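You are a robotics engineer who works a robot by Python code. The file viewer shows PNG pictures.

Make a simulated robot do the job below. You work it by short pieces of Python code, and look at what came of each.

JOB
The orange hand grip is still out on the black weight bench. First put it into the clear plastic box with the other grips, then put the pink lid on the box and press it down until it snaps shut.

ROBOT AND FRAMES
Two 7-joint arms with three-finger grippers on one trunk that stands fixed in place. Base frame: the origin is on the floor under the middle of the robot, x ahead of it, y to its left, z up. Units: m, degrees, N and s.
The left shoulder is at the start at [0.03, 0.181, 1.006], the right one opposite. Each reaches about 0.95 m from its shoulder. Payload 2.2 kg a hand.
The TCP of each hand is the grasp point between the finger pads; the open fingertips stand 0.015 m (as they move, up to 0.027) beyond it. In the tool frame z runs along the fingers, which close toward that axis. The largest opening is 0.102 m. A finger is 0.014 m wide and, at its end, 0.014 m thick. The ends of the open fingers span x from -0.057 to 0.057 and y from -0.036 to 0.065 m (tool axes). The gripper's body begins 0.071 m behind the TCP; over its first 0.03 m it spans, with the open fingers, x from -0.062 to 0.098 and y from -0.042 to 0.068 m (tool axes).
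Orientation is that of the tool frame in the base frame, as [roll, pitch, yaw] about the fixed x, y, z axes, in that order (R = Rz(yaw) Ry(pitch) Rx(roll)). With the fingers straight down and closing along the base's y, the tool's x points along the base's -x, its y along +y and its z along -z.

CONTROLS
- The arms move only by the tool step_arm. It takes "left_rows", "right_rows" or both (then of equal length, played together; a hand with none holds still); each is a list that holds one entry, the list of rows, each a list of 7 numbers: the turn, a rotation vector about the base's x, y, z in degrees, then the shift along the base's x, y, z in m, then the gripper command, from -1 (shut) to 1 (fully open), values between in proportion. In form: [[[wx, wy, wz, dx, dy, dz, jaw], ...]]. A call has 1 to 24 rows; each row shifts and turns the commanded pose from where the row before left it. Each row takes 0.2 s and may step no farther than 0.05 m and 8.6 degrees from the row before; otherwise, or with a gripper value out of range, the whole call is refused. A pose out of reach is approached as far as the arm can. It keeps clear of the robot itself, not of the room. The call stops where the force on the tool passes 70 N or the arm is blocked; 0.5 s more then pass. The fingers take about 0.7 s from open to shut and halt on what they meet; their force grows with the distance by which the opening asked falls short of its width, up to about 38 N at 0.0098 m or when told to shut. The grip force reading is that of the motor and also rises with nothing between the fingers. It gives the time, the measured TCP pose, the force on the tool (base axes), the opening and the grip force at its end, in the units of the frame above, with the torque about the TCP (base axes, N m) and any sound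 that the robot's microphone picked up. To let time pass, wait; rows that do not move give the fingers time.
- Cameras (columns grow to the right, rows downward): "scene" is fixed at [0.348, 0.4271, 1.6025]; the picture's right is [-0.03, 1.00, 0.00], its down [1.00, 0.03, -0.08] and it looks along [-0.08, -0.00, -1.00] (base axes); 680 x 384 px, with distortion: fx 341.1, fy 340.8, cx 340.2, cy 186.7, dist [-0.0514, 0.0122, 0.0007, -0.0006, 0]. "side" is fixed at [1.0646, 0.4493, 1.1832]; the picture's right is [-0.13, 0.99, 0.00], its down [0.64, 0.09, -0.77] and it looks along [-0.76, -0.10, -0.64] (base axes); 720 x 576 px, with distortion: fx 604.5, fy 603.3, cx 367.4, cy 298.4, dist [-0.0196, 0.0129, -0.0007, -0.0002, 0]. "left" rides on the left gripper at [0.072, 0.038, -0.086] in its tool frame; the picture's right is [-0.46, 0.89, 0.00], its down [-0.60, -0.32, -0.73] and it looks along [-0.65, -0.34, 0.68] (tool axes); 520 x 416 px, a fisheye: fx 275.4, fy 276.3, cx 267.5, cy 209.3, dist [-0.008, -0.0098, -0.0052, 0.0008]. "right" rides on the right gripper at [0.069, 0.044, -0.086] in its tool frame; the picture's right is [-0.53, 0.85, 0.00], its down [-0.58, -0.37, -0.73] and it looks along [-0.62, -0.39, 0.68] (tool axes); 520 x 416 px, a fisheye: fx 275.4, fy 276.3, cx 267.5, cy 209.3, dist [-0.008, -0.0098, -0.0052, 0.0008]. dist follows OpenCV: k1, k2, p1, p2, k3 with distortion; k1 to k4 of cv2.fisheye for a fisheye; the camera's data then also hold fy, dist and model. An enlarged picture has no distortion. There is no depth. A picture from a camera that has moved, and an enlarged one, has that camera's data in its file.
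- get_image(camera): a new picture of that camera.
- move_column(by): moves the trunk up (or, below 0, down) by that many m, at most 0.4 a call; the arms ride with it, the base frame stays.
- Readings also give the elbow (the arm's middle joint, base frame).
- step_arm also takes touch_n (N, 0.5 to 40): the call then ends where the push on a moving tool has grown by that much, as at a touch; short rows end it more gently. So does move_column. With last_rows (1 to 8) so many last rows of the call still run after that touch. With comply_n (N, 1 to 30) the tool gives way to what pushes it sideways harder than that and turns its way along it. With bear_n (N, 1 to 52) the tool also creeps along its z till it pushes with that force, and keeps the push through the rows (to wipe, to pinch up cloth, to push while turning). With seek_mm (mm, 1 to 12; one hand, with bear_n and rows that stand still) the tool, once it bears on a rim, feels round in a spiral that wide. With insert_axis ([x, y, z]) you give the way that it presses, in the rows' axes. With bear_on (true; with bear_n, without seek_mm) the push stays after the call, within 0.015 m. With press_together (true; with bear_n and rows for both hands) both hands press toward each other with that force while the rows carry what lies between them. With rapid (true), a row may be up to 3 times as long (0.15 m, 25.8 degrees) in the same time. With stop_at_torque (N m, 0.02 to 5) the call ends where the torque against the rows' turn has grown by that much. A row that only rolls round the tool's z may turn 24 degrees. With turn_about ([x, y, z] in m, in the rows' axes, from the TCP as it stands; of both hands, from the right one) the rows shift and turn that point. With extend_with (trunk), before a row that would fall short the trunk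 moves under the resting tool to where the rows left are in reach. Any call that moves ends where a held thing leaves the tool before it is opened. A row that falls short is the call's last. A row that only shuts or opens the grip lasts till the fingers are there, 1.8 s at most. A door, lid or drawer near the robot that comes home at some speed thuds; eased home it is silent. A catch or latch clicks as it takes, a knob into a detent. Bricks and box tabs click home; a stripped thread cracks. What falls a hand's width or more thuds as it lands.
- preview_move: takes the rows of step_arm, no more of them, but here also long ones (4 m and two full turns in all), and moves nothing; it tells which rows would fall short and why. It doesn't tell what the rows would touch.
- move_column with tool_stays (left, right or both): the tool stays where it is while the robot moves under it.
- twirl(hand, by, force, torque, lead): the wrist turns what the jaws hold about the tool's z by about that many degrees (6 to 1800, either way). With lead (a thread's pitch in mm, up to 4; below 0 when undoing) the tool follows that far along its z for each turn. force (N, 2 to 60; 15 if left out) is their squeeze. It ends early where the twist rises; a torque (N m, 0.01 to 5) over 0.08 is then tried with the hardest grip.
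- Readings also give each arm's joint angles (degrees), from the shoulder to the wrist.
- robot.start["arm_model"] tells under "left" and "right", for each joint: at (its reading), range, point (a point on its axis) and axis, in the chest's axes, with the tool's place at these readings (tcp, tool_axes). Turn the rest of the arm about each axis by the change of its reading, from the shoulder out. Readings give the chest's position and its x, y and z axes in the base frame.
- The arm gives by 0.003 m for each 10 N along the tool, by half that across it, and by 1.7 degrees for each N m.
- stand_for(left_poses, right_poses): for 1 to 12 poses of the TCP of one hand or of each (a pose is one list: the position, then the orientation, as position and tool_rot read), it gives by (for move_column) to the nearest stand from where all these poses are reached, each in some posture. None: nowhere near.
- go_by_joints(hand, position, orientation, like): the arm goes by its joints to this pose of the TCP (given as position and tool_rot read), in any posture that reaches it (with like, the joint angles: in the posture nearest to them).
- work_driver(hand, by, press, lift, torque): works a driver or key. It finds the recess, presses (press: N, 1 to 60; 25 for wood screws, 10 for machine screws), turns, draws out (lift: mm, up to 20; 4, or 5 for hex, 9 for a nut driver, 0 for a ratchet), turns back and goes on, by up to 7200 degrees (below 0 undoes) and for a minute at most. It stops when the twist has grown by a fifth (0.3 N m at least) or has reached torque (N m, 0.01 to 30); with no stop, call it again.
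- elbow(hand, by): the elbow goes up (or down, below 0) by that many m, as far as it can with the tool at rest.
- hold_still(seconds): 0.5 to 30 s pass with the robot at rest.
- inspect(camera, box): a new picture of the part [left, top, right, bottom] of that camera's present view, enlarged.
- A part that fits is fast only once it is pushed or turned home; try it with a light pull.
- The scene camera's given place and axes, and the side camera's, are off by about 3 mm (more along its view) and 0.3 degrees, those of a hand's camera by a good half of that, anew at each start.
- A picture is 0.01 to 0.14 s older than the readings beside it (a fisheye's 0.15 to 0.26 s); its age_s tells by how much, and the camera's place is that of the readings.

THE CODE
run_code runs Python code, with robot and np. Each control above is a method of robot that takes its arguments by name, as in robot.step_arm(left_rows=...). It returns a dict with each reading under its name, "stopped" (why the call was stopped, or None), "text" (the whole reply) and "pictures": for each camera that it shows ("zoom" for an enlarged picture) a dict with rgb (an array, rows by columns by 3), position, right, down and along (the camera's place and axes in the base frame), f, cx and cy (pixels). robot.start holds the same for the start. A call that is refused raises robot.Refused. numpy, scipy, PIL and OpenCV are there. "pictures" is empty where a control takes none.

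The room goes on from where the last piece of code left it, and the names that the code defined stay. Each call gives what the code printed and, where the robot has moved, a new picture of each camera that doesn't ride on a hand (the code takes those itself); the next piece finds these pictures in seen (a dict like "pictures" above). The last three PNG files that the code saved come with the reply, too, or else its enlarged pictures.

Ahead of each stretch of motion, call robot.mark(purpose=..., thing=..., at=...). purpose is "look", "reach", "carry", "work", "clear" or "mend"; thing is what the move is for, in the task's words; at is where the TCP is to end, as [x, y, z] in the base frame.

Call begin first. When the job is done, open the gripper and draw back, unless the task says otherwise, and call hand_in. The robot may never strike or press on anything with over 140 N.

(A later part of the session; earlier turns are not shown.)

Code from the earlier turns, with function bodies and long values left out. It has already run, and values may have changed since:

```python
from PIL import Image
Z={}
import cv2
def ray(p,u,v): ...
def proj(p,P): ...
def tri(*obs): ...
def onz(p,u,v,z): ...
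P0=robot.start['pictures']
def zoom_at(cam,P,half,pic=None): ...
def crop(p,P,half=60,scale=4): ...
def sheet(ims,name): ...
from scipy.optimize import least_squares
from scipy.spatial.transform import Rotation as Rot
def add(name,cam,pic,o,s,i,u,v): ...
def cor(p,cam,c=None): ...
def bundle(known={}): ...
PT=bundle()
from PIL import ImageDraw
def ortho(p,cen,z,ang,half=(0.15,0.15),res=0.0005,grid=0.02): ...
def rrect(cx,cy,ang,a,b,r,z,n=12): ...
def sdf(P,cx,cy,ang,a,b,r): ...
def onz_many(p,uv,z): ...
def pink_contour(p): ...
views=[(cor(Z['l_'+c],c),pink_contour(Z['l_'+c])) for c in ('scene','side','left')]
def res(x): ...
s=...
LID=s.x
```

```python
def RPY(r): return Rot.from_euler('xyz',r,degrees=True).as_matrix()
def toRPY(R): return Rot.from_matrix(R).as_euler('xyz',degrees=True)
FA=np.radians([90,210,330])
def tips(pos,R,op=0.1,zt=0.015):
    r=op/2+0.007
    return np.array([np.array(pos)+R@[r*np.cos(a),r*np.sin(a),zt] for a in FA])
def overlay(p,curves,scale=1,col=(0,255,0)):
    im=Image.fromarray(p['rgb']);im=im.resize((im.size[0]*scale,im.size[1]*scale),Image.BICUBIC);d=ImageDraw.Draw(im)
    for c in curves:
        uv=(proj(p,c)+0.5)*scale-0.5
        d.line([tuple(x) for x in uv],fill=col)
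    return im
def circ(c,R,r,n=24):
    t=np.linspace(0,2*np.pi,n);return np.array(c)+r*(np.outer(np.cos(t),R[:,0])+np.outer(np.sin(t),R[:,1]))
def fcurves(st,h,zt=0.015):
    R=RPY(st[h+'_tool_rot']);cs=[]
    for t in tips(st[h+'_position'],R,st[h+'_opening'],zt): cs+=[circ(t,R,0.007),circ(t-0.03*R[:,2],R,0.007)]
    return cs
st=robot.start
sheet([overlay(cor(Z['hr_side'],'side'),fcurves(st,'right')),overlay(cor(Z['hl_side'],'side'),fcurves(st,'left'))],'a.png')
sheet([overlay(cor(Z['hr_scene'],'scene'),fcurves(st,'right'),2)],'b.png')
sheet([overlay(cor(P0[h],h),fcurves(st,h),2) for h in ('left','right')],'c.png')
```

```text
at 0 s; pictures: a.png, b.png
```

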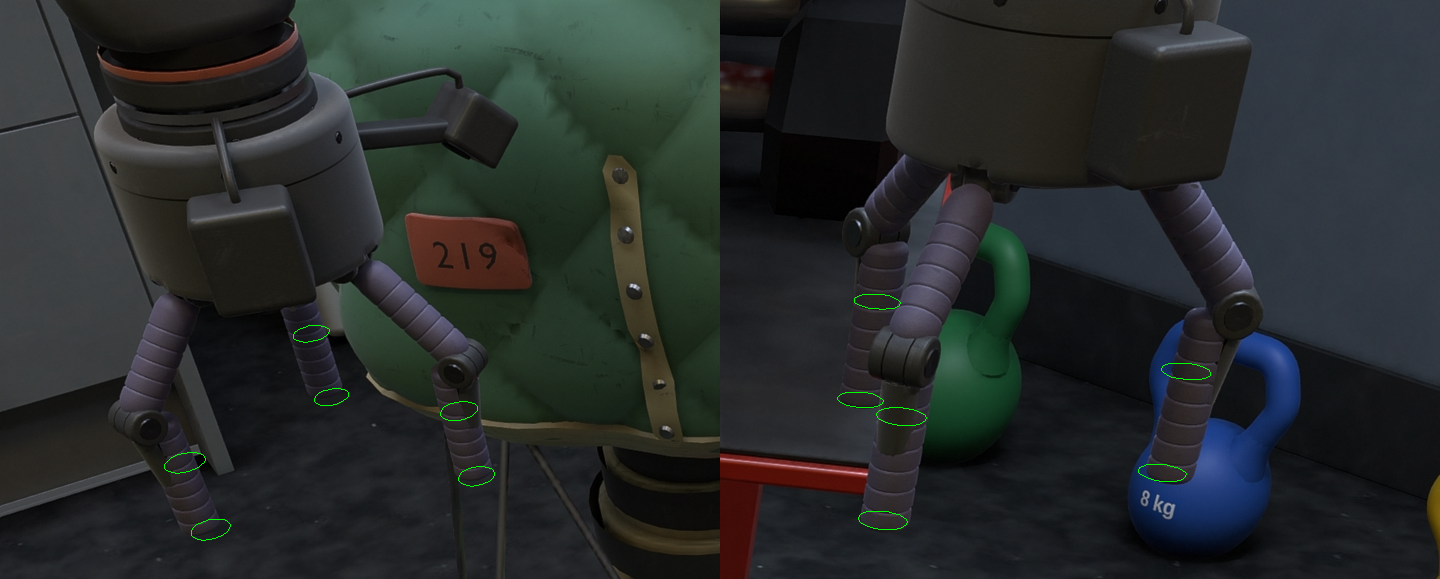

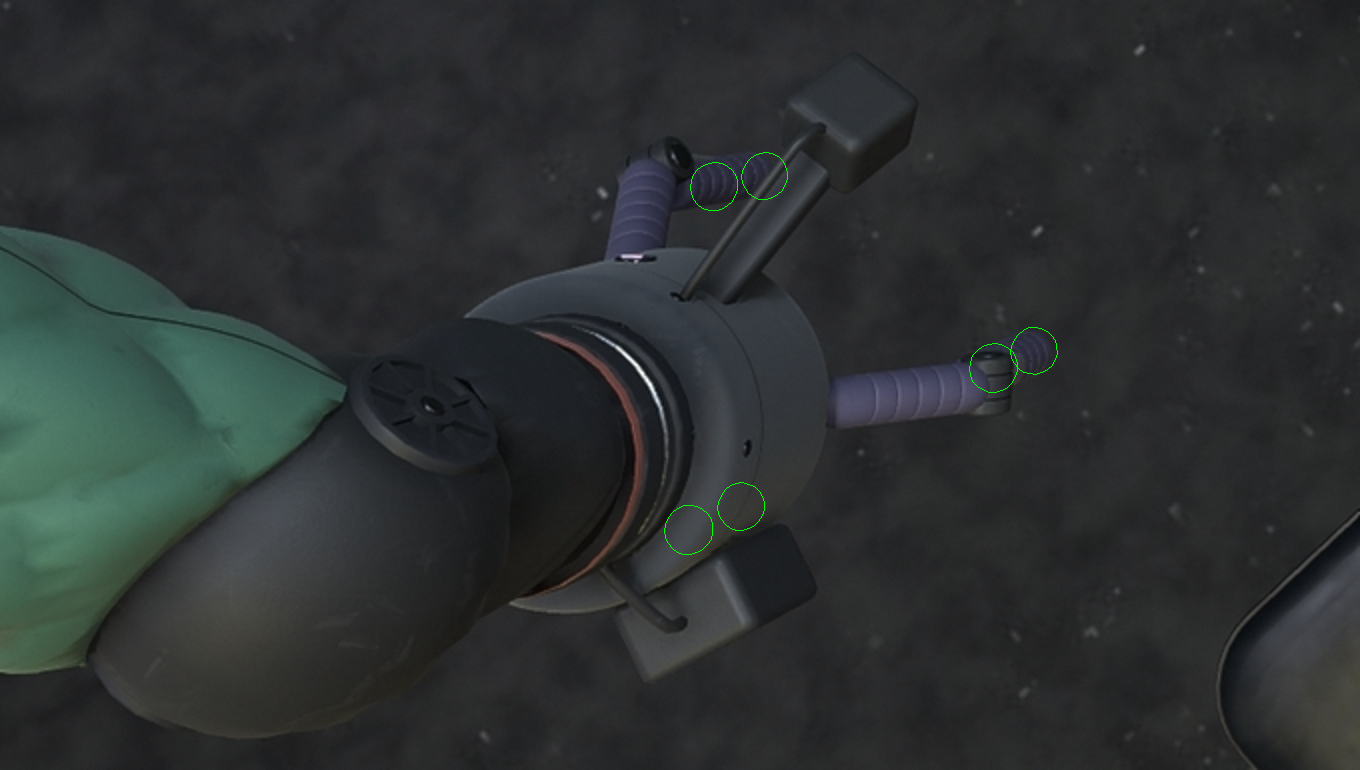

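```python
def frame(ang):
    a=np.radians(ang);return np.array([np.cos(a),np.sin(a),0]),np.array([-np.sin(a),np.cos(a),0])
EZ=np.array([0,0,1.])
Lc=np.array([LID[0],LID[1],0]);e1,e2=frame(LID[2])
Bc=np.array([0.560,0.338,0]);b1,b2=frame(-44)
def Rtool(ydir,zdir=-EZ):
    z=np.array(zdir,float);z/=np.linalg.norm(z);y=np.array(ydir,float);y-=z*(y@z);y/=np.linalg.norm(y);return np.stack([np.cross(y,z),y,z],1)
def pose(p,R): return [float(x) for x in p]+[float(x) for x in toRPY(R)]
for tilt in (0,15,30,45,60):
    t=np.radians(tilt)
    Rr=Rtool(-e2,-EZ*np.cos(t)+e2*np.sin(t))
    pr=Lc-e2*0.12+EZ*0.46
    try:
        r=robot.stand_for(right_poses=[pose(pr,Rr)]);print(tilt,r['text'])
    except Exception as e: print(tilt,e)
Rl=Rtool(e2);pl=Lc+e2*0.13+EZ*0.452
print(robot.stand_for(left_poses=[pose(pl,Rl)])['text'])
print(robot.stand_for(left_poses=[pose(Bc+b2*0.13+EZ*0.55,Rl)])['text'])
print(robot.stand_for(left_poses=[pose([0.08,0.79,0.46],Rl)])['text'])
```

```text
0 by: None
15 by: None
30 by: None
45 by: None
60 by: None
by: None
by: None
by: 0.0
at 0 s; pictures: scene, side
```

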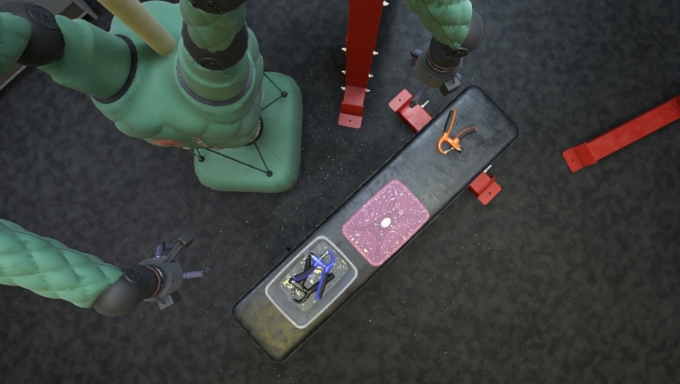

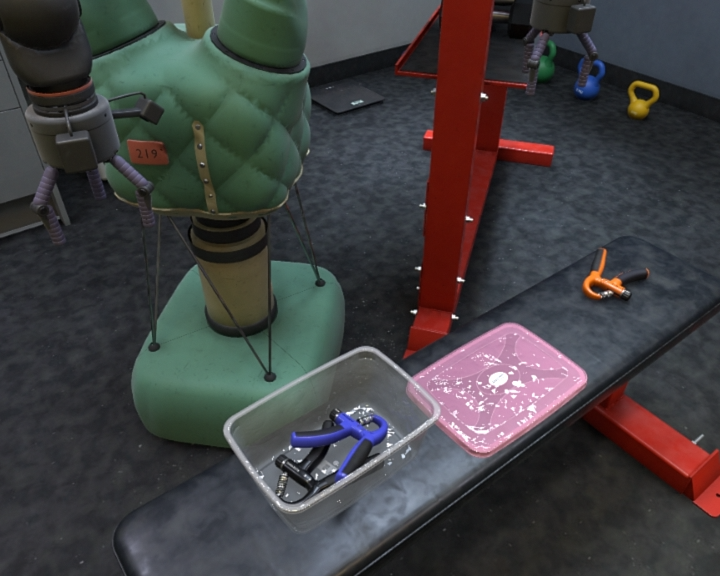

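```python
AM=robot.start['arm_model']
CH0=np.array(st['chest position']);CHR=np.array(st['chest axes']).T
def fk(h,q,dz=0.):
    m=AM[h];R=np.eye(3);t=np.zeros(3);pts=[]
    for i in range(7):
        p=np.array(m['point'][i]);a=np.array(m['axis'][i]);a=a/np.linalg.norm(a)
        pts.append(R@p+t)
        Ri=Rot.from_rotvec(a*np.radians(q[i]-m['at'][i])).as_matrix()
        t=R@(p-Ri@p)+t;R=R@Ri
    tcp=R@np.array(m['tcp'])+t;Rt=R@np.array(m['tool_axes']).T
    ch=CH0+[0,0,dz]
    return ch+CHR@tcp,CHR@Rt,np.array(pts)@CHR.T+ch
def ik(h,p,R,dz=0.,q0=None):
    m=AM[h];lo,hi=np.array(m['range']).T;q0=np.array(m['at'] if q0 is None else q0,float)
    def f(q):
        P,Rt,_=fk(h,q,dz);return np.r_[(P-p)*1000,np.degrees(Rot.from_matrix(Rt@R.T).as_rotvec())*3,(q-q0)*0.002]
    s=least_squares(f,np.clip(q0,lo+1.1,hi-1.1),bounds=(lo+1,hi-1),max_nfev=100)
    return s.x,np.linalg.norm(s.fun[:6])
print(fk('left',AM['left']['at'])[:2])
def prev(h,poses,cur=None,jaw=1):
    cur=cur or S
    p=np.array(cur[h+'_position']);R=RPY(cur[h+'_tool_rot']);rows=[]
    for p2,R2 in poses:
        rows.append([*np.degrees(Rot.from_matrix(R2@R.T).as_rotvec()),*(np.array(p2)-p),jaw]);p,R=np.array(p2),R2
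    return robot.preview_move(**{h+'_rows':[[[float(x) for x in r] for r in rows]]})
S=robot.start
for tilt in (0,15,30,45,60):
    t=np.radians(tilt)
    Rr=Rtool(e2,-EZ*np.cos(t)+e2*np.sin(t))
    pr=Lc-e2*0.12+EZ*0.46
    print(tilt,ik('right',pr,Rr,-0.09))
    print(prev('right',[(pr+[0,0,0.2],Rr),(pr,Rr)])['text'])
print(ik('left',pl,Rl,-0.09));print(prev('left',[(pl+[0,0,0.2],Rl),(pl,Rl)])['text'])
```

```text
(array([0.0388, 0.6077, 0.8319]), array([[-1.    ,  0.    ,  0.0009],
       [-0.    ,  1.    ,  0.0011],
       [-0.0009,  0.0011, -1.    ]]))
0 (array([-64.7522, 117.    ,   1.3988,  17.7545,  -9.61  ,  57.4787,
       115.5793]), np.float64(19.460817997219813))
right hand would fall short: row 2 (row 2: the arm would meet the other arm; short by 0.199 m and 0.0 degrees; no clear posture reaches the last pose from here; with extend_with the robot looks for a place from which the rows are in reach)
15 (array([-66.9464, 110.1742,  -0.7097,  38.861 , -21.9303,  38.1635,
       128.1655]), np.float64(0.00032729738327995416))
right hand would fall short: row 2 (row 2: the arm would meet the other arm; short by 0.096 m and 0.0 degrees; no clear posture reaches the last pose from here; with extend_with the robot looks for a place from which the rows are in reach)
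30 (array([-69.0511, 106.544 ,  -5.0889,  60.6803, 113.0542, -20.1883,
        -5.6402]), np.float64(0.0014349044830385639))
right hand would fall short: row 2 (row 2: the arm would meet the other arm; short by 0.112 m and 0.0 degrees; no clear posture reaches the last pose from here; it does with the tool turned by [28.0, -2.0, 11.0] degrees about the base axes; with extend_with the robot looks for a place from which the rows are in reach)
45 (array([-71.065 , 103.1189,   3.6977,  63.702 ,  59.5804, -27.5714,
        48.8095]), np.float64(0.0004957778922318107))
right hand would fall short: row 1, 2 (row 1: the arm would meet the other arm; short by 0.04 m and 5.0 degrees; no clear posture reaches the last pose from here; it does with the tool turned by [7.0, 8.0, 11.0] degrees about the base axes; with extend_with the robot looks for a place from which the rows are in reach)
60 (array([-72.6788, 104.2866,  11.4665,  59.7337,  42.1734, -43.7563,
        66.5651]), np.float64(0.00030932948759239165))
right hand would fall short: row 1, 2 (row 1: joint 3, 7 at its end (1 is at the shoulder); short by 0.138 m and 21.0 degrees; no clear posture reaches the last pose from here; with extend_with the robot looks for a place from which the rows are in reach)
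(array([ 50.9064,  72.6316,  -0.0882,  45.9737, -17.2033,  46.9781,
       -85.7069]), np.float64(0.00037134532808246644))
every row is in reach
at 0 s; pictures: scene, side
```

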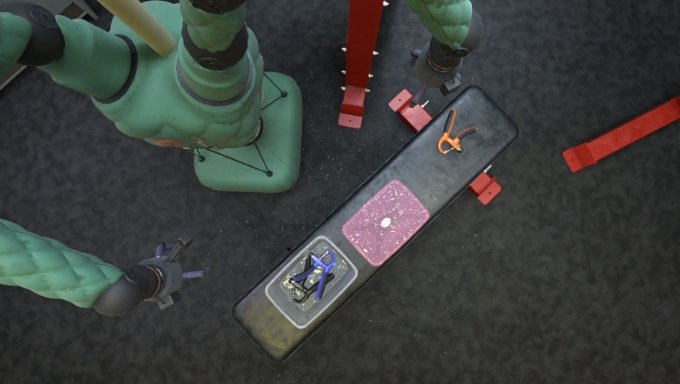

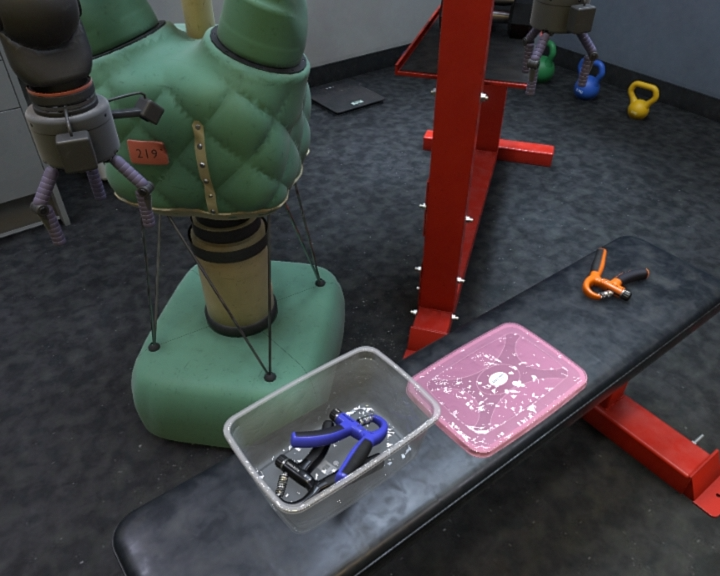

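```python
Gc=np.array([0.07,0.79,0])
Z['g2_scene']=robot.inspect(camera='scene', box=[425,102,485,162])['pictures']['zoom']
sheet([ortho(cor(Z[k],c),Gc,0.446,0,(0.09,0.09),0.00025,0.01) for k,c in (('g2_scene','scene'),('g_left','left'))],'a.png')
sheet([ortho(cor(Z[k],c),Gc,0.446,0,(0.09,0.09),0.00025,0.01) for k,c in (('g_side','side'),)],'b.png')
sc=cor(Z['b_scene'],'scene');sd=cor(Z['b_side'],'side');rr=cor(Z['b_right'],'right')
print('blue curved end',tri((sc,283,178),(sd,250,294),(rr,121,349)))
print('blue straight end',tri((sc,366,250),(sd,385,405),(rr,222,364)))
print('blue knob',tri((sc,339,95),(sd,366,222)))
print('black knob',tri((sc,270,185),(sd,215,355)))
print('rack',onz(cor(P0['scene'],'scene'),355,90,0.05),onz(cor(P0['side'],'side'),436,310,0.05))
```

```text
blue curved end (array([0.5626, 0.2797, 0.4867]), [0.0004645598182643616, 0.0006154231784068423, 0.0006519087674981584])
blue straight end (array([0.6224, 0.3578, 0.4951]), [0.0009487676890407484, 0.000622988606465799, 0.0007867690171876626])
blue knob (array([0.4896, 0.325 , 0.4611]), [0.0009221523293658969, 0.000922152329365877])
black knob (array([0.5767, 0.2624, 0.4518]), [0.0009615069085735384, 0.0009615069085735863])
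rack [-0.2281  0.4675  0.05  ] [-0.2471  0.4731  0.05  ]
at 0 s; pictures: a.png, b.png
```

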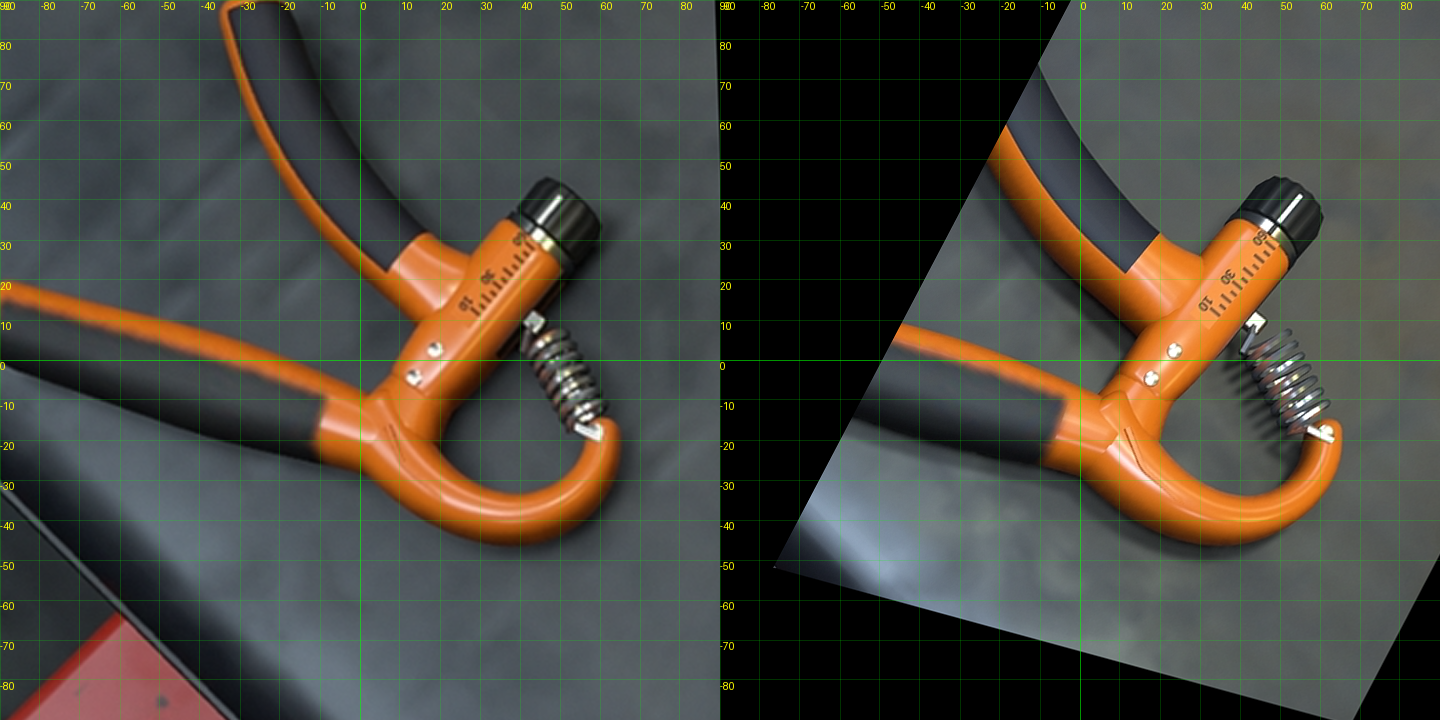

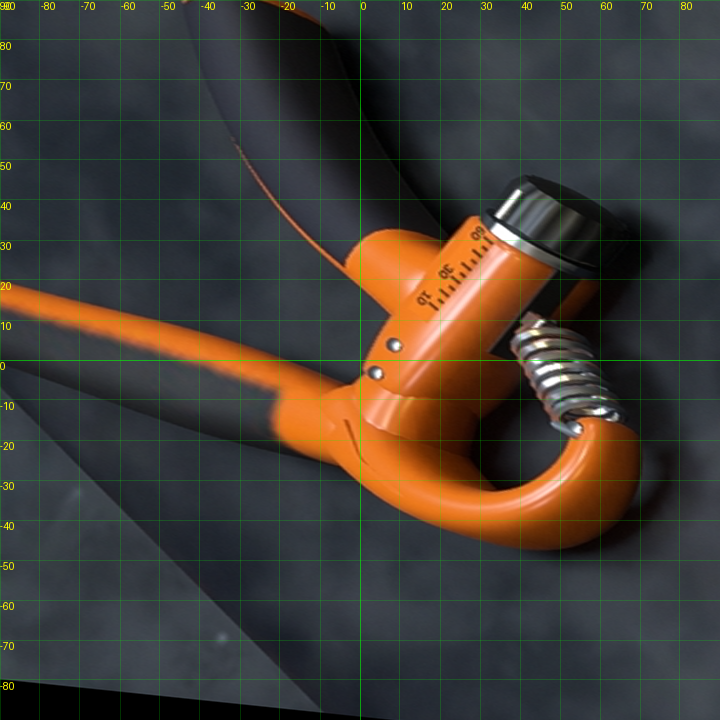

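```python
from scipy.optimize import linprog
def chain(pts,step=4):
    pts=np.array(pts,float);out=[]
    for a,b in zip(pts[:-1],pts[1:]):
        n=max(1,int(np.linalg.norm((b-a)[:2])/step))
        out+=[a+(b-a)*i/n for i in range(n)]
    return np.array(out+[pts[-1]])
# orange (mm, rel. Gc): x,y,r
OR=np.vstack([chain([(5,-18,9),(-35,-7,11),(-92,10,9)]),chain([(8,-17,9),(22,3,9.5),(48,35,10)]),chain([(28,12,9),(8,29,9),(-10,50,9),(-25,83,9)]),
  chain([(8,-22,8),(18,-35,7),(35,-40,6),(52,-35,5.5),(61,-20,5)]),chain([(57,-15,5.5),(43,8,5.5)])])
com=(OR[:,:2]*OR[:,2:]**2).sum(0)/(OR[:,2]**2).sum();print('com',com)
J=np.array([8,-17.5])
sc=cor(Z['b_scene'],'scene')
def bpt(u,v,plane):
    o,d=ray(sc,u,v);n,c=plane;P=o+d*((c-n@o)/(n@d));return np.array([(P-Bc)@b1,(P-Bc)@b2,P[2]])*1000
A=np.array([[0.5626,0.2797,0.4867],[0.6224,0.3578,0.4951],[0.4896,0.325,0.4611],[0.522,0.369,0.462]]);n=np.linalg.svd(A-A.mean(0))[2][2];n*=np.sign(n[2]);BP=(n,n@A.mean(0));print('blue normal',n,n@b1,n@b2)
KP=(EZ,0.449)
def ch3(l,pl): return chain([(*bpt(u,v,pl),r) for u,v,r in l])
BL=np.vstack([ch3([(397,142,9),(382,195,11),(367,245,9)],BP),ch3([(397,140,9),(341,97,10)],BP),ch3([(358,125,9),(335,153,9),(310,168,9),(285,177,9)],BP),ch3([(402,138,8),(416,120,7),(418,100,6),(408,86,5),(398,84,5),(378,105,5.5)],BP)])
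BK=np.vstack([ch3([(328,230,9),(370,198,11),(415,169,9)],KP),ch3([(325,224,9),(271,186,10)],KP),ch3([(303,200,9),(323,160,9),(330,112,9)],KP),ch3([(326,238,8),(312,256,7),(293,261,6),(277,248,5),(279,208,5.5)],KP)])
OB=np.vstack([BL,BK])
def rest(jx,jy,rot):
    t=np.radians(rot+44);R=np.array([[np.cos(t),-np.sin(t)],[np.sin(t),np.cos(t)]])
    P=(OR[:,:2]-J)@R.T+[jx,jy];c=(com-J)@R.T+[jx,jy]
    d2=((P[:,None]-OB[None,:,:2])**2).sum(2);rr=(OR[:,2:3]+OB[None,:,3])**2
    h=np.where(d2<rr,OB[None,:,2]+np.sqrt(np.maximum(rr-d2,0)),447).max(1)
    s=linprog([1,0,0],A_ub=-np.c_[np.ones(len(P)),P-c],b_ub=-h,bounds=[(None,None)]*3)
    zz=s.x[0]+(P-c)@s.x[1:]
    wall=min((113-np.abs(P[:,0])-OR[:,2]).min(),(73-np.abs(P[:,1])-OR[:,2]).min())
    return s.x,(zz+OR[:,2]).max(),wall,P,c
out=[]
for rot in range(-40,21,5):
    for jx in range(-30,50,5):
        for jy in range(-50,20,5):
            x,top,wall,P,c=rest(jx,jy,rot)
            if wall>5: out.append((top,rot,jx,jy,wall,*x))
out=np.array(sorted(out));print(len(out));print(np.round(out[:25],2));print(np.round(out[::20],2))
```

```text
com [-5.3587  9.4923]
blue normal [-0.28    0.13    0.9512] -0.291690825538863 -0.10098761833965073
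222
[[509.98 -15.    30.   -25.    14.57 498.72   0.06  -0.04]
 [510.89 -15.    35.   -15.     7.1  499.03  -0.04   0.02]
 [510.99 -10.    40.   -15.    12.11 499.74   0.04   0.  ]
 [511.12 -20.    35.   -25.    10.61 500.36   0.04  -0.01]
 [511.64 -20.    35.   -20.     5.61 499.72  -0.04  -0.  ]
 [512.55 -10.    40.   -10.     7.11 499.49   0.02   0.05]
 [512.72 -15.    25.   -25.    14.57 497.55   0.14   0.01]
 [512.85 -15.    30.   -20.    12.1  498.9    0.09   0.02]
 [512.91  -5.    45.   -15.     7.44 500.72   0.09  -0.01]
 [512.99 -20.    30.   -20.     5.61 499.29   0.05   0.04]
 [513.49 -15.    35.   -25.    14.57 499.69  -0.01  -0.09]
 [513.76  -5.    45.   -10.     7.03 500.73   0.08   0.02]
 [513.86 -10.    35.   -25.     5.88 498.97   0.01  -0.13]
 [514.11 -15.    40.   -30.     9.57 501.     0.1   -0.03]
 [514.36 -20.    40.   -30.    15.61 501.69   0.08  -0.01]
 [514.46 -20.    30.   -25.    10.61 499.53   0.1    0.02]
 [514.53 -25.    45.   -30.     9.72 502.94  -0.    -0.02]
 [514.78 -10.    35.   -20.    10.88 499.43   0.14   0.01]
 [514.79 -20.    45.   -30.    13.57 502.47   0.01  -0.05]
 [514.79 -15.    45.   -30.     9.57 501.93   0.02  -0.08]
 [514.88 -10.    30.   -25.     5.88 498.06   0.16  -0.01]
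 [515.02 -10.     0.   -25.     5.72 490.66   0.24   0.14]
 [515.13 -30.    45.   -45.     6.44 502.93   0.05  -0.  ]
 [515.47 -15.    35.   -20.    12.1  499.21  -0.06  -0.06]
 [515.53 -15.     5.   -30.     8.21 490.85   0.26   0.09]]
[[509.98 -15.    30.   -25.    14.57 498.72   0.06  -0.04]
 [514.88 -10.    30.   -25.     5.88 498.06   0.16  -0.01]
 [516.93  -5.     0.   -15.     7.44 491.14   0.26   0.13]
 [518.06 -20.    10.   -30.    11.46 493.19   0.27   0.1 ]
 [519.23 -15.    10.   -20.    12.1  493.83   0.27   0.11]
 [520.28 -20.    15.   -25.    10.61 495.41   0.26   0.11]
 [521.69 -15.     5.   -15.     7.1  493.66   0.31   0.1 ]
 [523.2  -30.    20.   -45.     6.44 496.26   0.28   0.11]
 [524.12 -10.    20.   -10.     7.11 497.9    0.28   0.11]
 [525.81 -30.    25.   -40.    11.44 498.3    0.28   0.12]
 [528.61 -35.    30.   -40.     9.   500.42   0.29   0.12]
 [557.15 -10.    45.   -20.    10.88 498.69  -0.42  -0.4 ]]
at 0 s; pictures: none, as the robot has not moved
```

```python
for jx in (10,15,20,25,30,35,40):
    print(jx,[ (round(rest(jx,jy,-15)[1]),np.round(rest(jx,jy,-15)[0],2).tolist()) for jy in (-31,-26,-21)])
x,top,wall,P,c=rest(22,-26,-15)
im=Image.new('RGB',(1120,800),'white');d=ImageDraw.Draw(im,'RGBA')
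def dc(x,y,r,col): d.ellipse([560+4*(x-r),400-4*(y+r),560+4*(x+r),400-4*(y-r)],fill=col)
for p in BK: dc(p[0],p[1],p[3],(0,0,0,255))
for p in BL: dc(p[0],p[1],p[3],(0,0,255,255))
for p,r in zip(P,OR[:,2]): dc(p[0],p[1],r,(255,120,0,70))
dc(*c,2,(255,0,0,255))
for a in (-5,115,235): dc(22+20*np.cos(np.radians(a+29)),-26+20*np.sin(np.radians(a+29)),7,(0,200,0,200))
d.line([(560+4*p[0],400-4*p[1]) for p in rrect(0,0,0,115,75,20,0)],fill='gray')
im.save('a.png')
def az(a): return np.array([np.cos(np.radians(a)),np.sin(np.radians(a)),0])
Rg=Rtool(az(115));pg=Gc+[0.007,-0.016,0.465]
print(ik('left',pg,Rg,-0.09))
print(ik('left',Bc+0.022*b1-0.026*b2+EZ*0.52,Rtool(az(100)),-0.09))
print(prev('left',[(pg+[0,0,0.19],Rg),(pg+[0,0,0.09],Rg),(pg+[0,0,0.25],Rg),(Bc+EZ*0.72,Rtool(az(100))),(Bc+EZ*0.61,Rtool(az(100)))])['text'])
```

```text
10 [(517, [492.22, 0.27, 0.09]), (518, [492.8, 0.27, 0.1]), (519, [493.63, 0.27, 0.11])]
15 [(519, [493.75, 0.28, 0.09]), (520, [494.36, 0.28, 0.1]), (519, [495.15, 0.25, 0.1])]
20 [(521, [495.23, 0.28, 0.1]), (519, [495.98, 0.24, 0.08]), (518, [496.55, 0.22, 0.08])]
25 [(523, [496.84, 0.28, 0.1]), (515, [497.45, 0.17, 0.03]), (516, [497.83, 0.17, 0.05])]
30 [(525, [498.41, 0.28, 0.11]), (512, [498.74, 0.1, -0.02]), (512, [498.84, 0.08, 0.0])]
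35 [(520, [499.85, 0.21, 0.05]), (512, [499.8, 0.02, -0.07]), (519, [499.29, -0.09, -0.1])]
40 [(517, [501.05, 0.14, -0.0]), (520, [500.62, -0.07, -0.13]), (533, [499.55, -0.22, -0.18])]
(array([ 85.8158,  54.03  ,   7.1414,  64.9869,  -2.574 ,  33.8662,
       -58.9245]), np.float64(0.0001735664075616022))
(array([ 18.1964,  45.1333,  29.9516,  69.4209, -35.406 ,  34.2123,
        21.1705]), np.float64(0.0004524674766655287))
every row is in reach
at 0 s; pictures: scene, side, a.png
```

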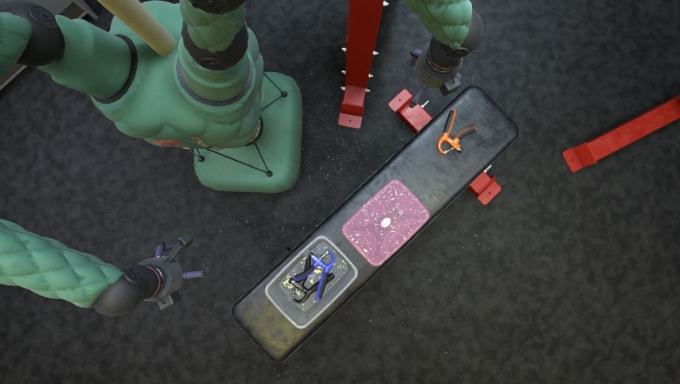

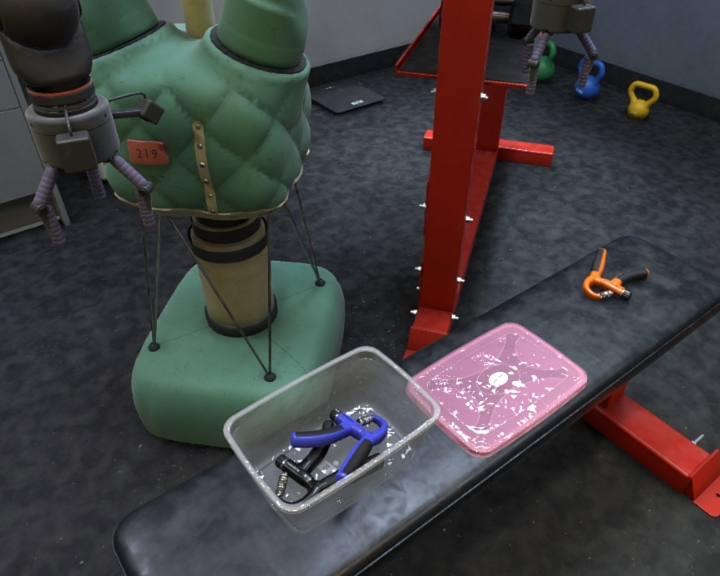

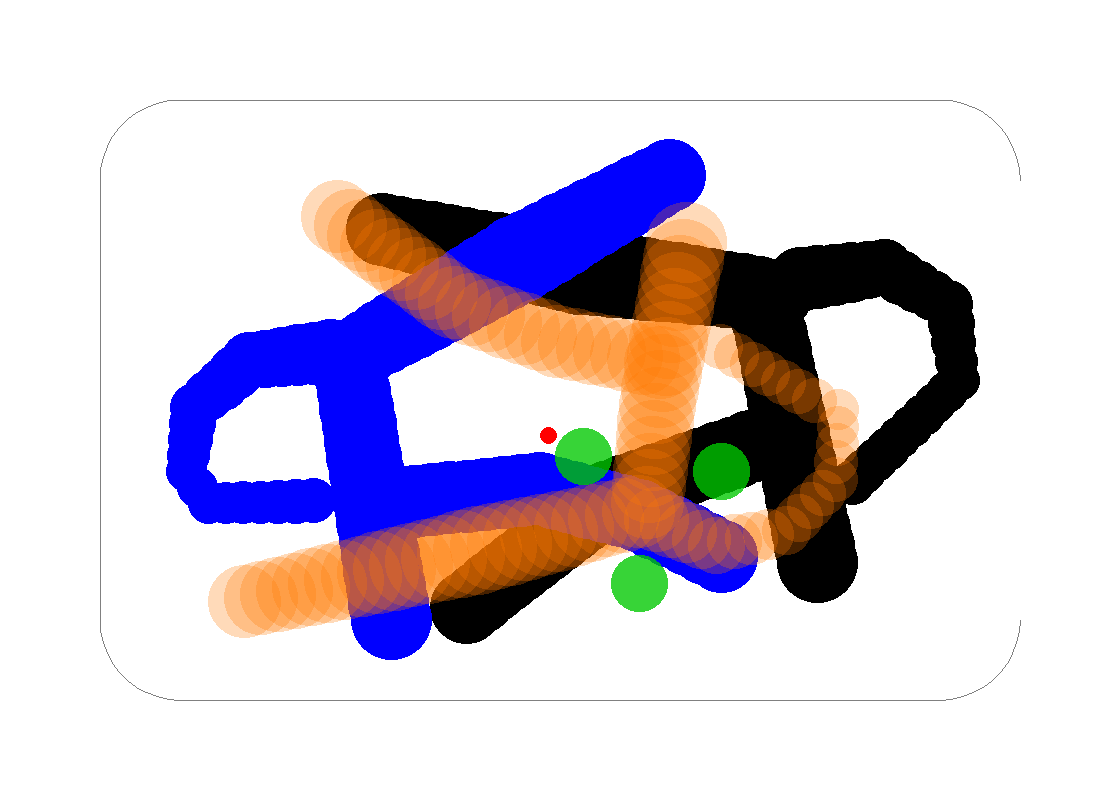

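```python
from scipy.spatial.transform import Slerp
def jaw(op): return float(np.clip(op/0.05-1,-1,1))
def cur(h): return np.array(S[h+'_position'],float),RPY(S[h+'_tool_rot'])
def bez(ctrl,n=200):
    ctrl=np.array(ctrl,float);t=np.linspace(0,1,n)[:,None,None];c=ctrl[None]
    while c.shape[1]>1: c=c[:,:-1]*(1-t)+c[:,1:]*t
    return c[:,0]
def ease(n):
    t=np.linspace(0,1,n+1)[1:];return 0.35*t+0.65*(3*t**2-2*t**3)
def path(p0,R0,ctrl,R1,n,rfrac=(0,1)):
    c=bez([p0]+list(ctrl));s=np.r_[0,np.cumsum(np.linalg.norm(np.diff(c,axis=0),axis=1))];s=s/s[-1] if s[-1]>1e-9 else np.linspace(0,1,len(s))
    u=ease(n);sl=Slerp([0,1],Rot.from_matrix([R0,R1]))
    return [(np.array([np.interp(x,s,c[:,k]) for k in range(3)]),sl(np.clip((x-rfrac[0])/(rfrac[1]-rfrac[0]),0,1)).as_matrix()) for x in u]
def rows(p,R,poses,j):
    out=[];js=j if np.ndim(j) else [j]*len(poses)
    for (p2,R2),jj in zip(poses,js):
        out.append([float(x) for x in (*np.degrees(Rot.from_matrix(R2@R.T).as_rotvec()),*(p2-p),jj)]);p,R=p2,R2
    return out
def go_rows(h,ctrl,R1,n,j,rfrac=(0,1)):
    p,R=cur(h);return rows(p,R,path(p,R,ctrl,R1,n,rfrac),j)
def show(r,hs=('left','right')):
    print('t',r['clock'],'stopped',r['stopped'],'chest z',r['chest position'][2], [ (k,r[k]) for k in r if 'sound' in k or 'heard' in k])
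    for h in hs: print(' ',h,r[h+'_position'],r[h+'_tool_rot'],'F',r[h+'_force'],'T',r[h+'_torque'],'op',r[h+'_opening'],'gf',r[h+'_gripper_force'],'q',r[h+'_joint angles'])
def step(left=None,right=None,**kw):
    global S
    a={}
    if left is not None:a['left_rows']=[left]
    if right is not None:a['right_rows']=[right]
    S=robot.step_arm(**a,**kw);show(S);return S
robot.mark(purpose='reach',thing='orange hand grip',at=[float(x) for x in pg])
S=robot.move_column(by=-0.09);print(S['text'])
step(left=go_rows('left',[pg+[0,0,0.17],pg+[0,0,0.045]],Rg,11,jaw(0.045)))
print(S['text']); print(S['pictures'].keys())
pic=robot.get_image(camera='left')['pictures']['left']
R=cur('left')[1]
sheet([overlay(cor(pic,'left'),fcurves(S,'left',0.027)+[circ(t,R,0.007) for t in tips(pg,R,S['left_opening'],0.019)],2)],'a.png')
```

```text
clock: 1.9
left_position: [0.0391, 0.6099, 0.7396]
left_tool_rot: [-179.9, -0.1, -180.0]
left_force: [0.3, -0.8, 0.0]
left_torque: [0.02, 0.03, 0.03]
left_opening: 0.1001
left_gripper_force: 0.1
left_joint angles: [88.8, -0.3, 12.7, 112.2, -0.7, 35.4, -88.3]
left_elbow: [0.0315, 0.3798, 1.2284]
right_position: [0.4921, 0.0531, 0.7078]
right_tool_rot: [-179.9, 0.0, 179.9]
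right_force: [-0.4, -0.8, -0.6]
right_torque: [-0.01, 0.01, -0.01]
right_opening: 0.0997
right_gripper_force: 0.0
right_joint angles: [-26.2, 44.6, 7.7, 96.8, -26.7, 43.2, 47.7]
right_elbow: [0.3023, -0.1307, 1.167]
trunk travel left (down, up): [0.0, 0.54]
chest position: [0.0013, 0.0016, 0.9158]
chest axes: [[1.0, 0.0, -0.0019], [0.0, 1.0, -0.002], [0.0019, 0.002, 1.0]]
t 5.4 stopped None chest z 0.9156 []
  left [0.0751, 0.7728, 0.5109] [179.9, -0.1, -155.2] F [0.1, 0.6, -0.4] T [0.03, 0.02, -0.03] op 0.0442 gf 0.0 q [85.8, 45.0, 10.8, 69.1, -2.5, 34.9, -59.2]
  right [0.4921, 0.0537, 0.7079] [-179.9, 0.0, 179.9] F [0.3, 0.9, -0.2] T [0.02, -0.01, 0.0] op 0.0997 gf 0.0 q [-26.1, 44.6, 7.7, 96.8, -26.7, 43.2, 47.6]
clock: 5.4
left_position: [0.0751, 0.7728, 0.5109]
left_tool_rot: [179.9, -0.1, -155.2]
left_force: [0.1, 0.6, -0.4]
left_torque: [0.03, 0.02, -0.03]
left_opening: 0.0442
left_gripper_force: 0.0
left_joint angles: [85.8, 45.0, 10.8, 69.1, -2.5, 34.9, -59.2]
left_elbow: [0.0534, 0.5384, 1.0022]
right_position: [0.4921, 0.0537, 0.7079]
right_tool_rot: [-179.9, 0.0, 179.9]
right_force: [0.3, 0.9, -0.2]
right_torque: [0.02, -0.01, 0.0]
right_opening: 0.0997
right_gripper_force: 0.0
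right_joint angles: [-26.1, 44.6, 7.7, 96.8, -26.7, 43.2, 47.6]
right_elbow: [0.3023, -0.1307, 1.167]
left joints allow a turn about the tool's z of: [110.0, -230.0]
trunk travel left (down, up): [0.0, 0.54]
chest position: [0.0007, 0.0028, 0.9156]
chest axes: [[1.0, 0.0, -0.0021], [0.0, 1.0, -0.0028], [0.0021, 0.0028, 1.0]]
dict_keys([])
at 5 s; pictures: scene, side, a.png
```

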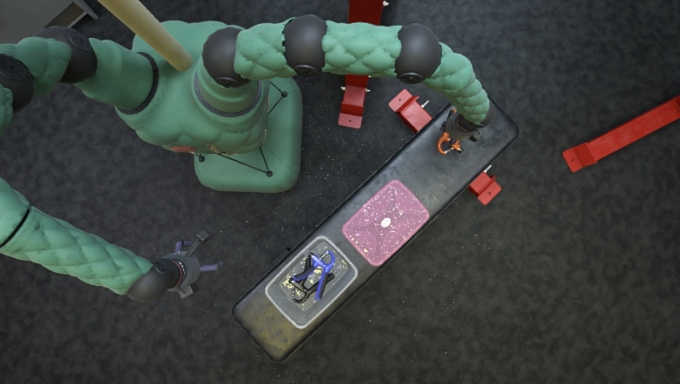

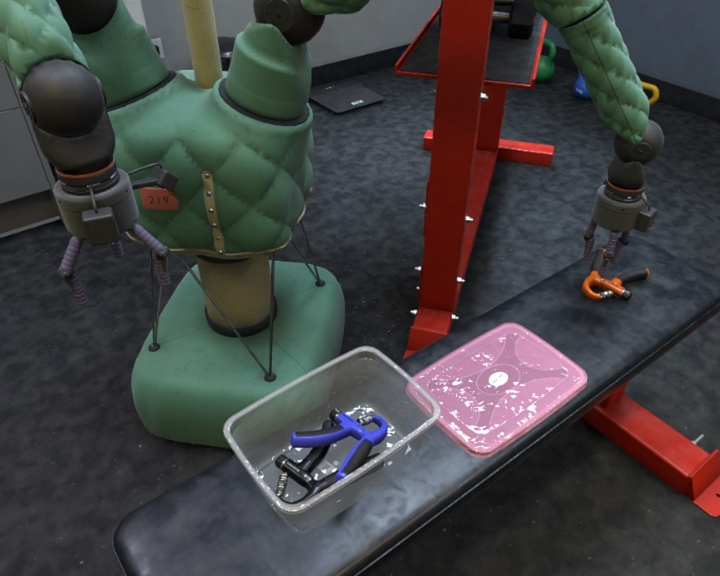

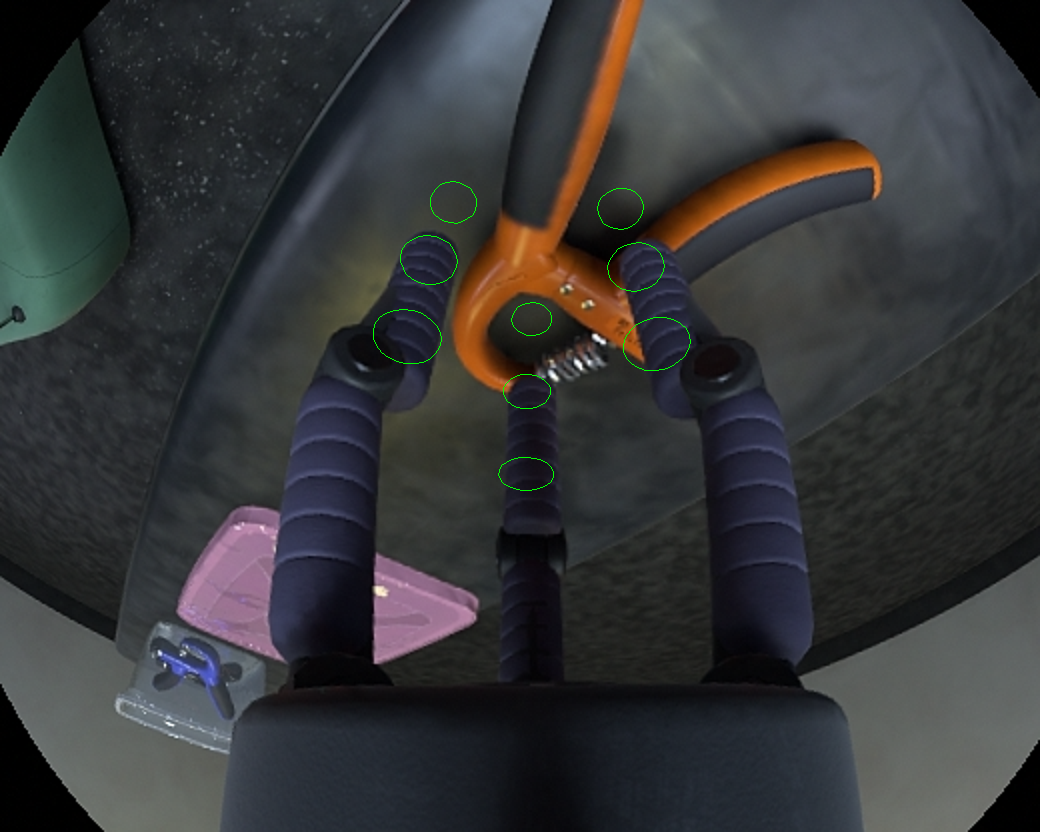

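```python
Z['or2']=zoom_at('left',PT['o1'],40,pic)
z=Z['or2'];print(proj(cor(z,'left'),[PT['o1'],PT['o2']]))
Z['hl2']=robot.inspect(camera='side', box=[560,215,670,303])['pictures']['zoom']
sheet([Image.fromarray(z['rgb']).resize((1040,1040),Image.BICUBIC)],'a.png')
sheet([overlay(cor(Z['hl2'],'side'),fcurves(S,'left',0.027),2)],'b.png')
```

```text
[[251.9588 279.8285]
 [316.1764 327.1698]]
at 5 s; pictures: a.png, b.png
```

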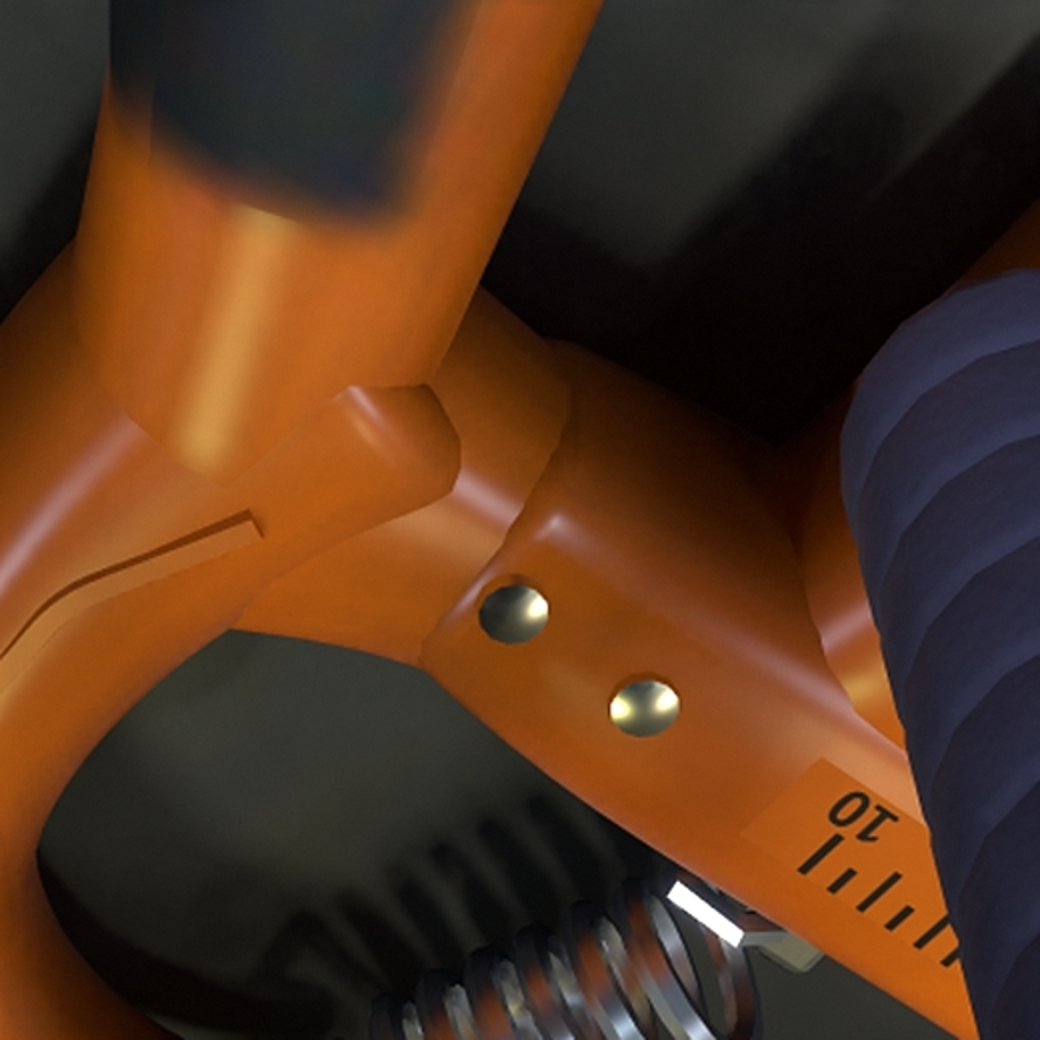

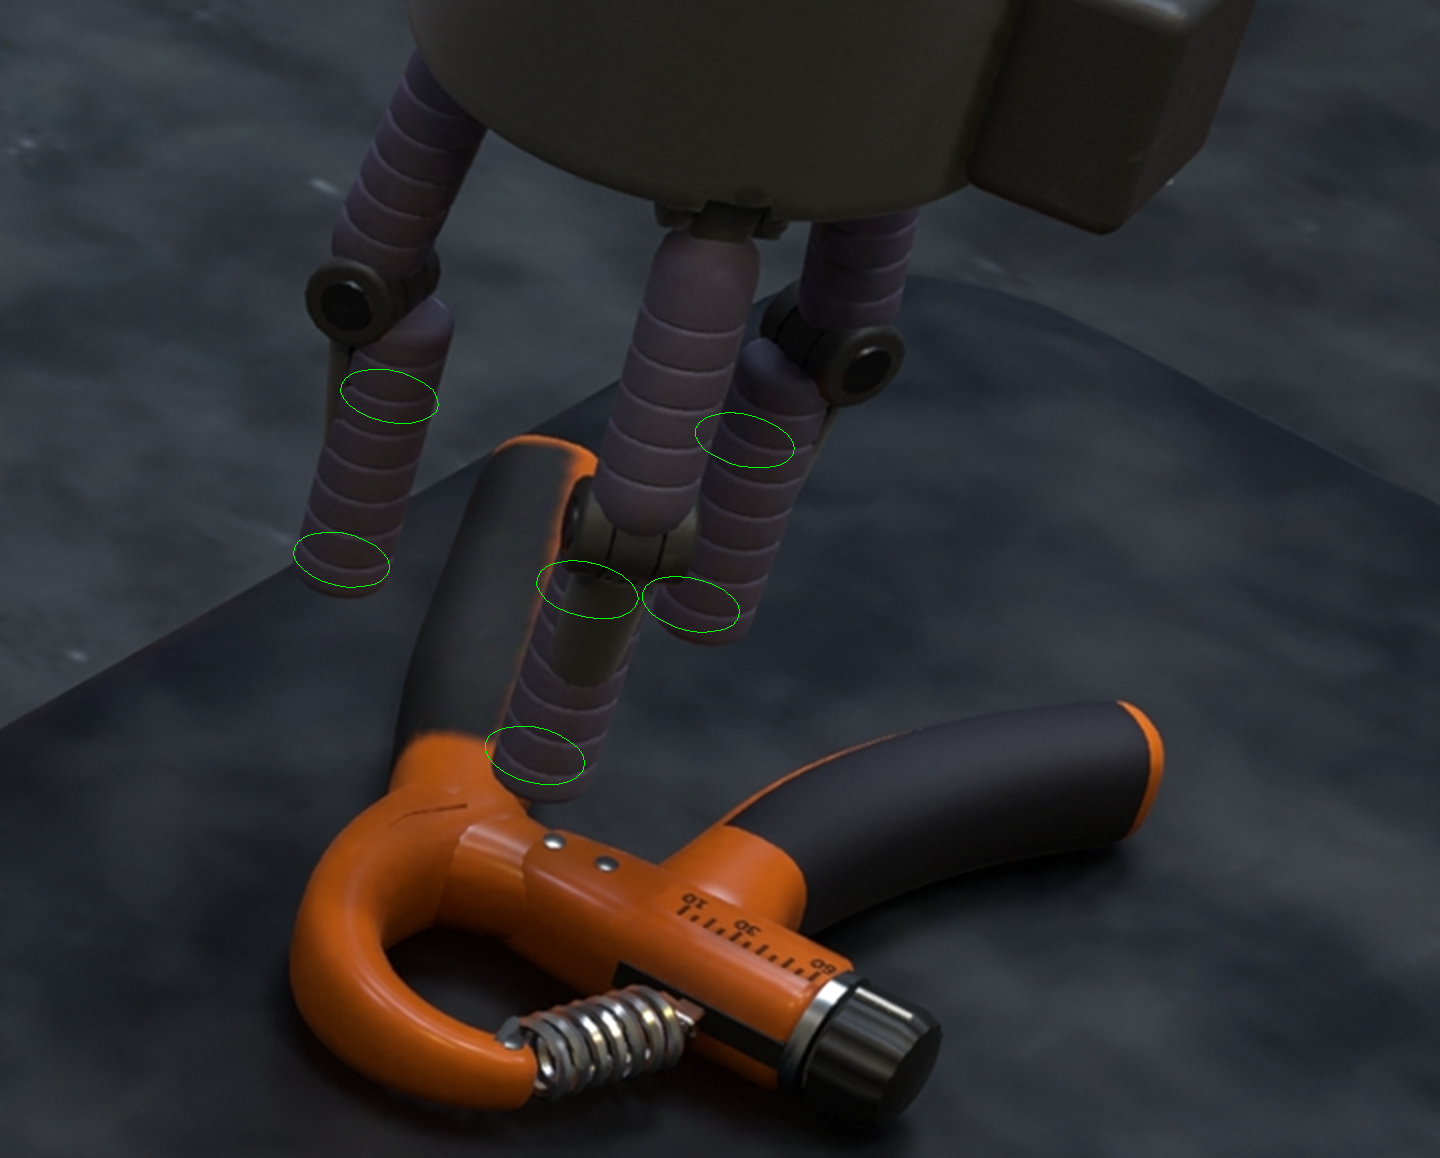

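```python
add('o1','left',Z['or2'],(0,0),2,0,514,613);add('o2','left',Z['or2'],(0,0),2,0,644,708)
PT=bundle()
pg=np.array([0.0775,0.7725,0.4665])
robot.mark(purpose='reach',thing='orange hand grip',at=[float(x) for x in pg])
step(left=go_rows('left',[pg+[0,0,0.02],pg],Rg,5,jaw(0.045)),touch_n=6)
if S['stopped'] is None:
    step(left=[[0,0,0,0,0,0,-1]])
    print(S['text'])
pic=robot.get_image(camera='left')['pictures']['left']
sheet([overlay(pic,[],2)],'a.png')
sheet([overlay(robot.inspect(camera='side', box=[560,225,670,313])['pictures']['zoom'],[])],'b.png')
```

```text
scene [-0.0009 -0.0001  0.0026] [-0.0532 -0.263  -0.0095]
side [ 0.001   0.0001 -0.0005] [ 0.0919  0.1424 -0.1985]
left [ 0.0006 -0.0006 -0.003 ] [-0.0508  0.0713  0.2534]
right [ 0.0001  0.     -0.0003] [0.0035 0.0093 0.0096]
b1 [0.519  0.372  0.4718] [0.002  0.0016 0.0025]
b2 [0.5136 0.3653 0.4719] [0.002  0.0017 0.0027]
l1 [0.3698 0.5696 0.4533] [0.0019 0.0015 0.0021]
l2 [0.3791 0.5785 0.4533] [0.0019 0.0015 0.0021]
o1 [0.0853 0.784  0.4583] [0.0019 0.0015 0.0025]
o2 [0.0909 0.7906 0.459 ] [0.0019 0.0015 0.0025]
cost 3.343142776576784 max obs res 0.3944784841059673
t 7.6 stopped None chest z 0.9156 []
  left [0.0776, 0.7717, 0.4669] [-179.8, 0.3, -154.8] F [0.7, -1.2, 0.4] T [0.0, 0.01, 0.01] op 0.0436 gf 0.0 q [85.9, 51.0, 10.8, 64.5, -1.8, 33.5, -59.3]
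  right [0.4921, 0.0537, 0.7079] [-179.9, 0.0, 179.9] F [-0.6, 0.5, 0.1] T [0.0, 0.05, 0.01] op 0.0997 gf 0.0 q [-26.1, 44.5, 7.7, 96.8, -26.7, 43.2, 47.6]
t 8.9 stopped None chest z 0.9156 []
  left [0.0798, 0.7722, 0.4673] [-179.8, 0.0, -154.7] F [0.2, -0.8, 2.5] T [-0.04, -0.04, -0.12] op 0.0214 gf 37.7 q [85.7, 51.1, 10.8, 64.4, -2.3, 33.7, -58.7]
  right [0.4922, 0.0536, 0.7079] [-179.9, 0.0, 179.9] F [-0.4, 0.0, -0.1] T [-0.02, -0.03, -0.02] op 0.0997 gf 0.1 q [-26.1, 44.6, 7.7, 96.8, -26.7, 43.2, 47.7]
clock: 8.9
left_position: [0.0798, 0.7722, 0.4673]
left_tool_rot: [-179.8, 0.0, -154.7]
left_force: [0.2, -0.8, 2.5]
left_mean force: [-0.31, -0.36, 2.42]
left_torque: [-0.04, -0.04, -0.12]
left_opening: 0.0214
left_gripper_force: 37.7
left_joint angles: [85.7, 51.1, 10.8, 64.4, -2.3, 33.7, -58.7]
left_elbow: [0.0539, 0.55, 0.9655]
right_position: [0.4922, 0.0536, 0.7079]
right_tool_rot: [-179.9, 0.0, 179.9]
right_force: [-0.4, 0.0, -0.1]
right_mean force: [0.16, -0.05, 0.01]
right_torque: [-0.02, -0.03, -0.02]
right_opening: 0.0997
right_gripper_force: 0.1
right_joint angles: [-26.1, 44.6, 7.7, 96.8, -26.7, 43.2, 47.7]
right_elbow: [0.3023, -0.1307, 1.167]
left joints allow a turn about the tool's z of: [110.0, -230.0]
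trunk travel left (down, up): [0.0, 0.54]
chest position: [0.0007, 0.0026, 0.9156]
chest axes: [[1.0, -0.0002, -0.0021], [0.0002, 1.0, -0.0025], [0.0021, 0.0025, 1.0]]
at 9 s; pictures: scene, side, a.png, b.png
```

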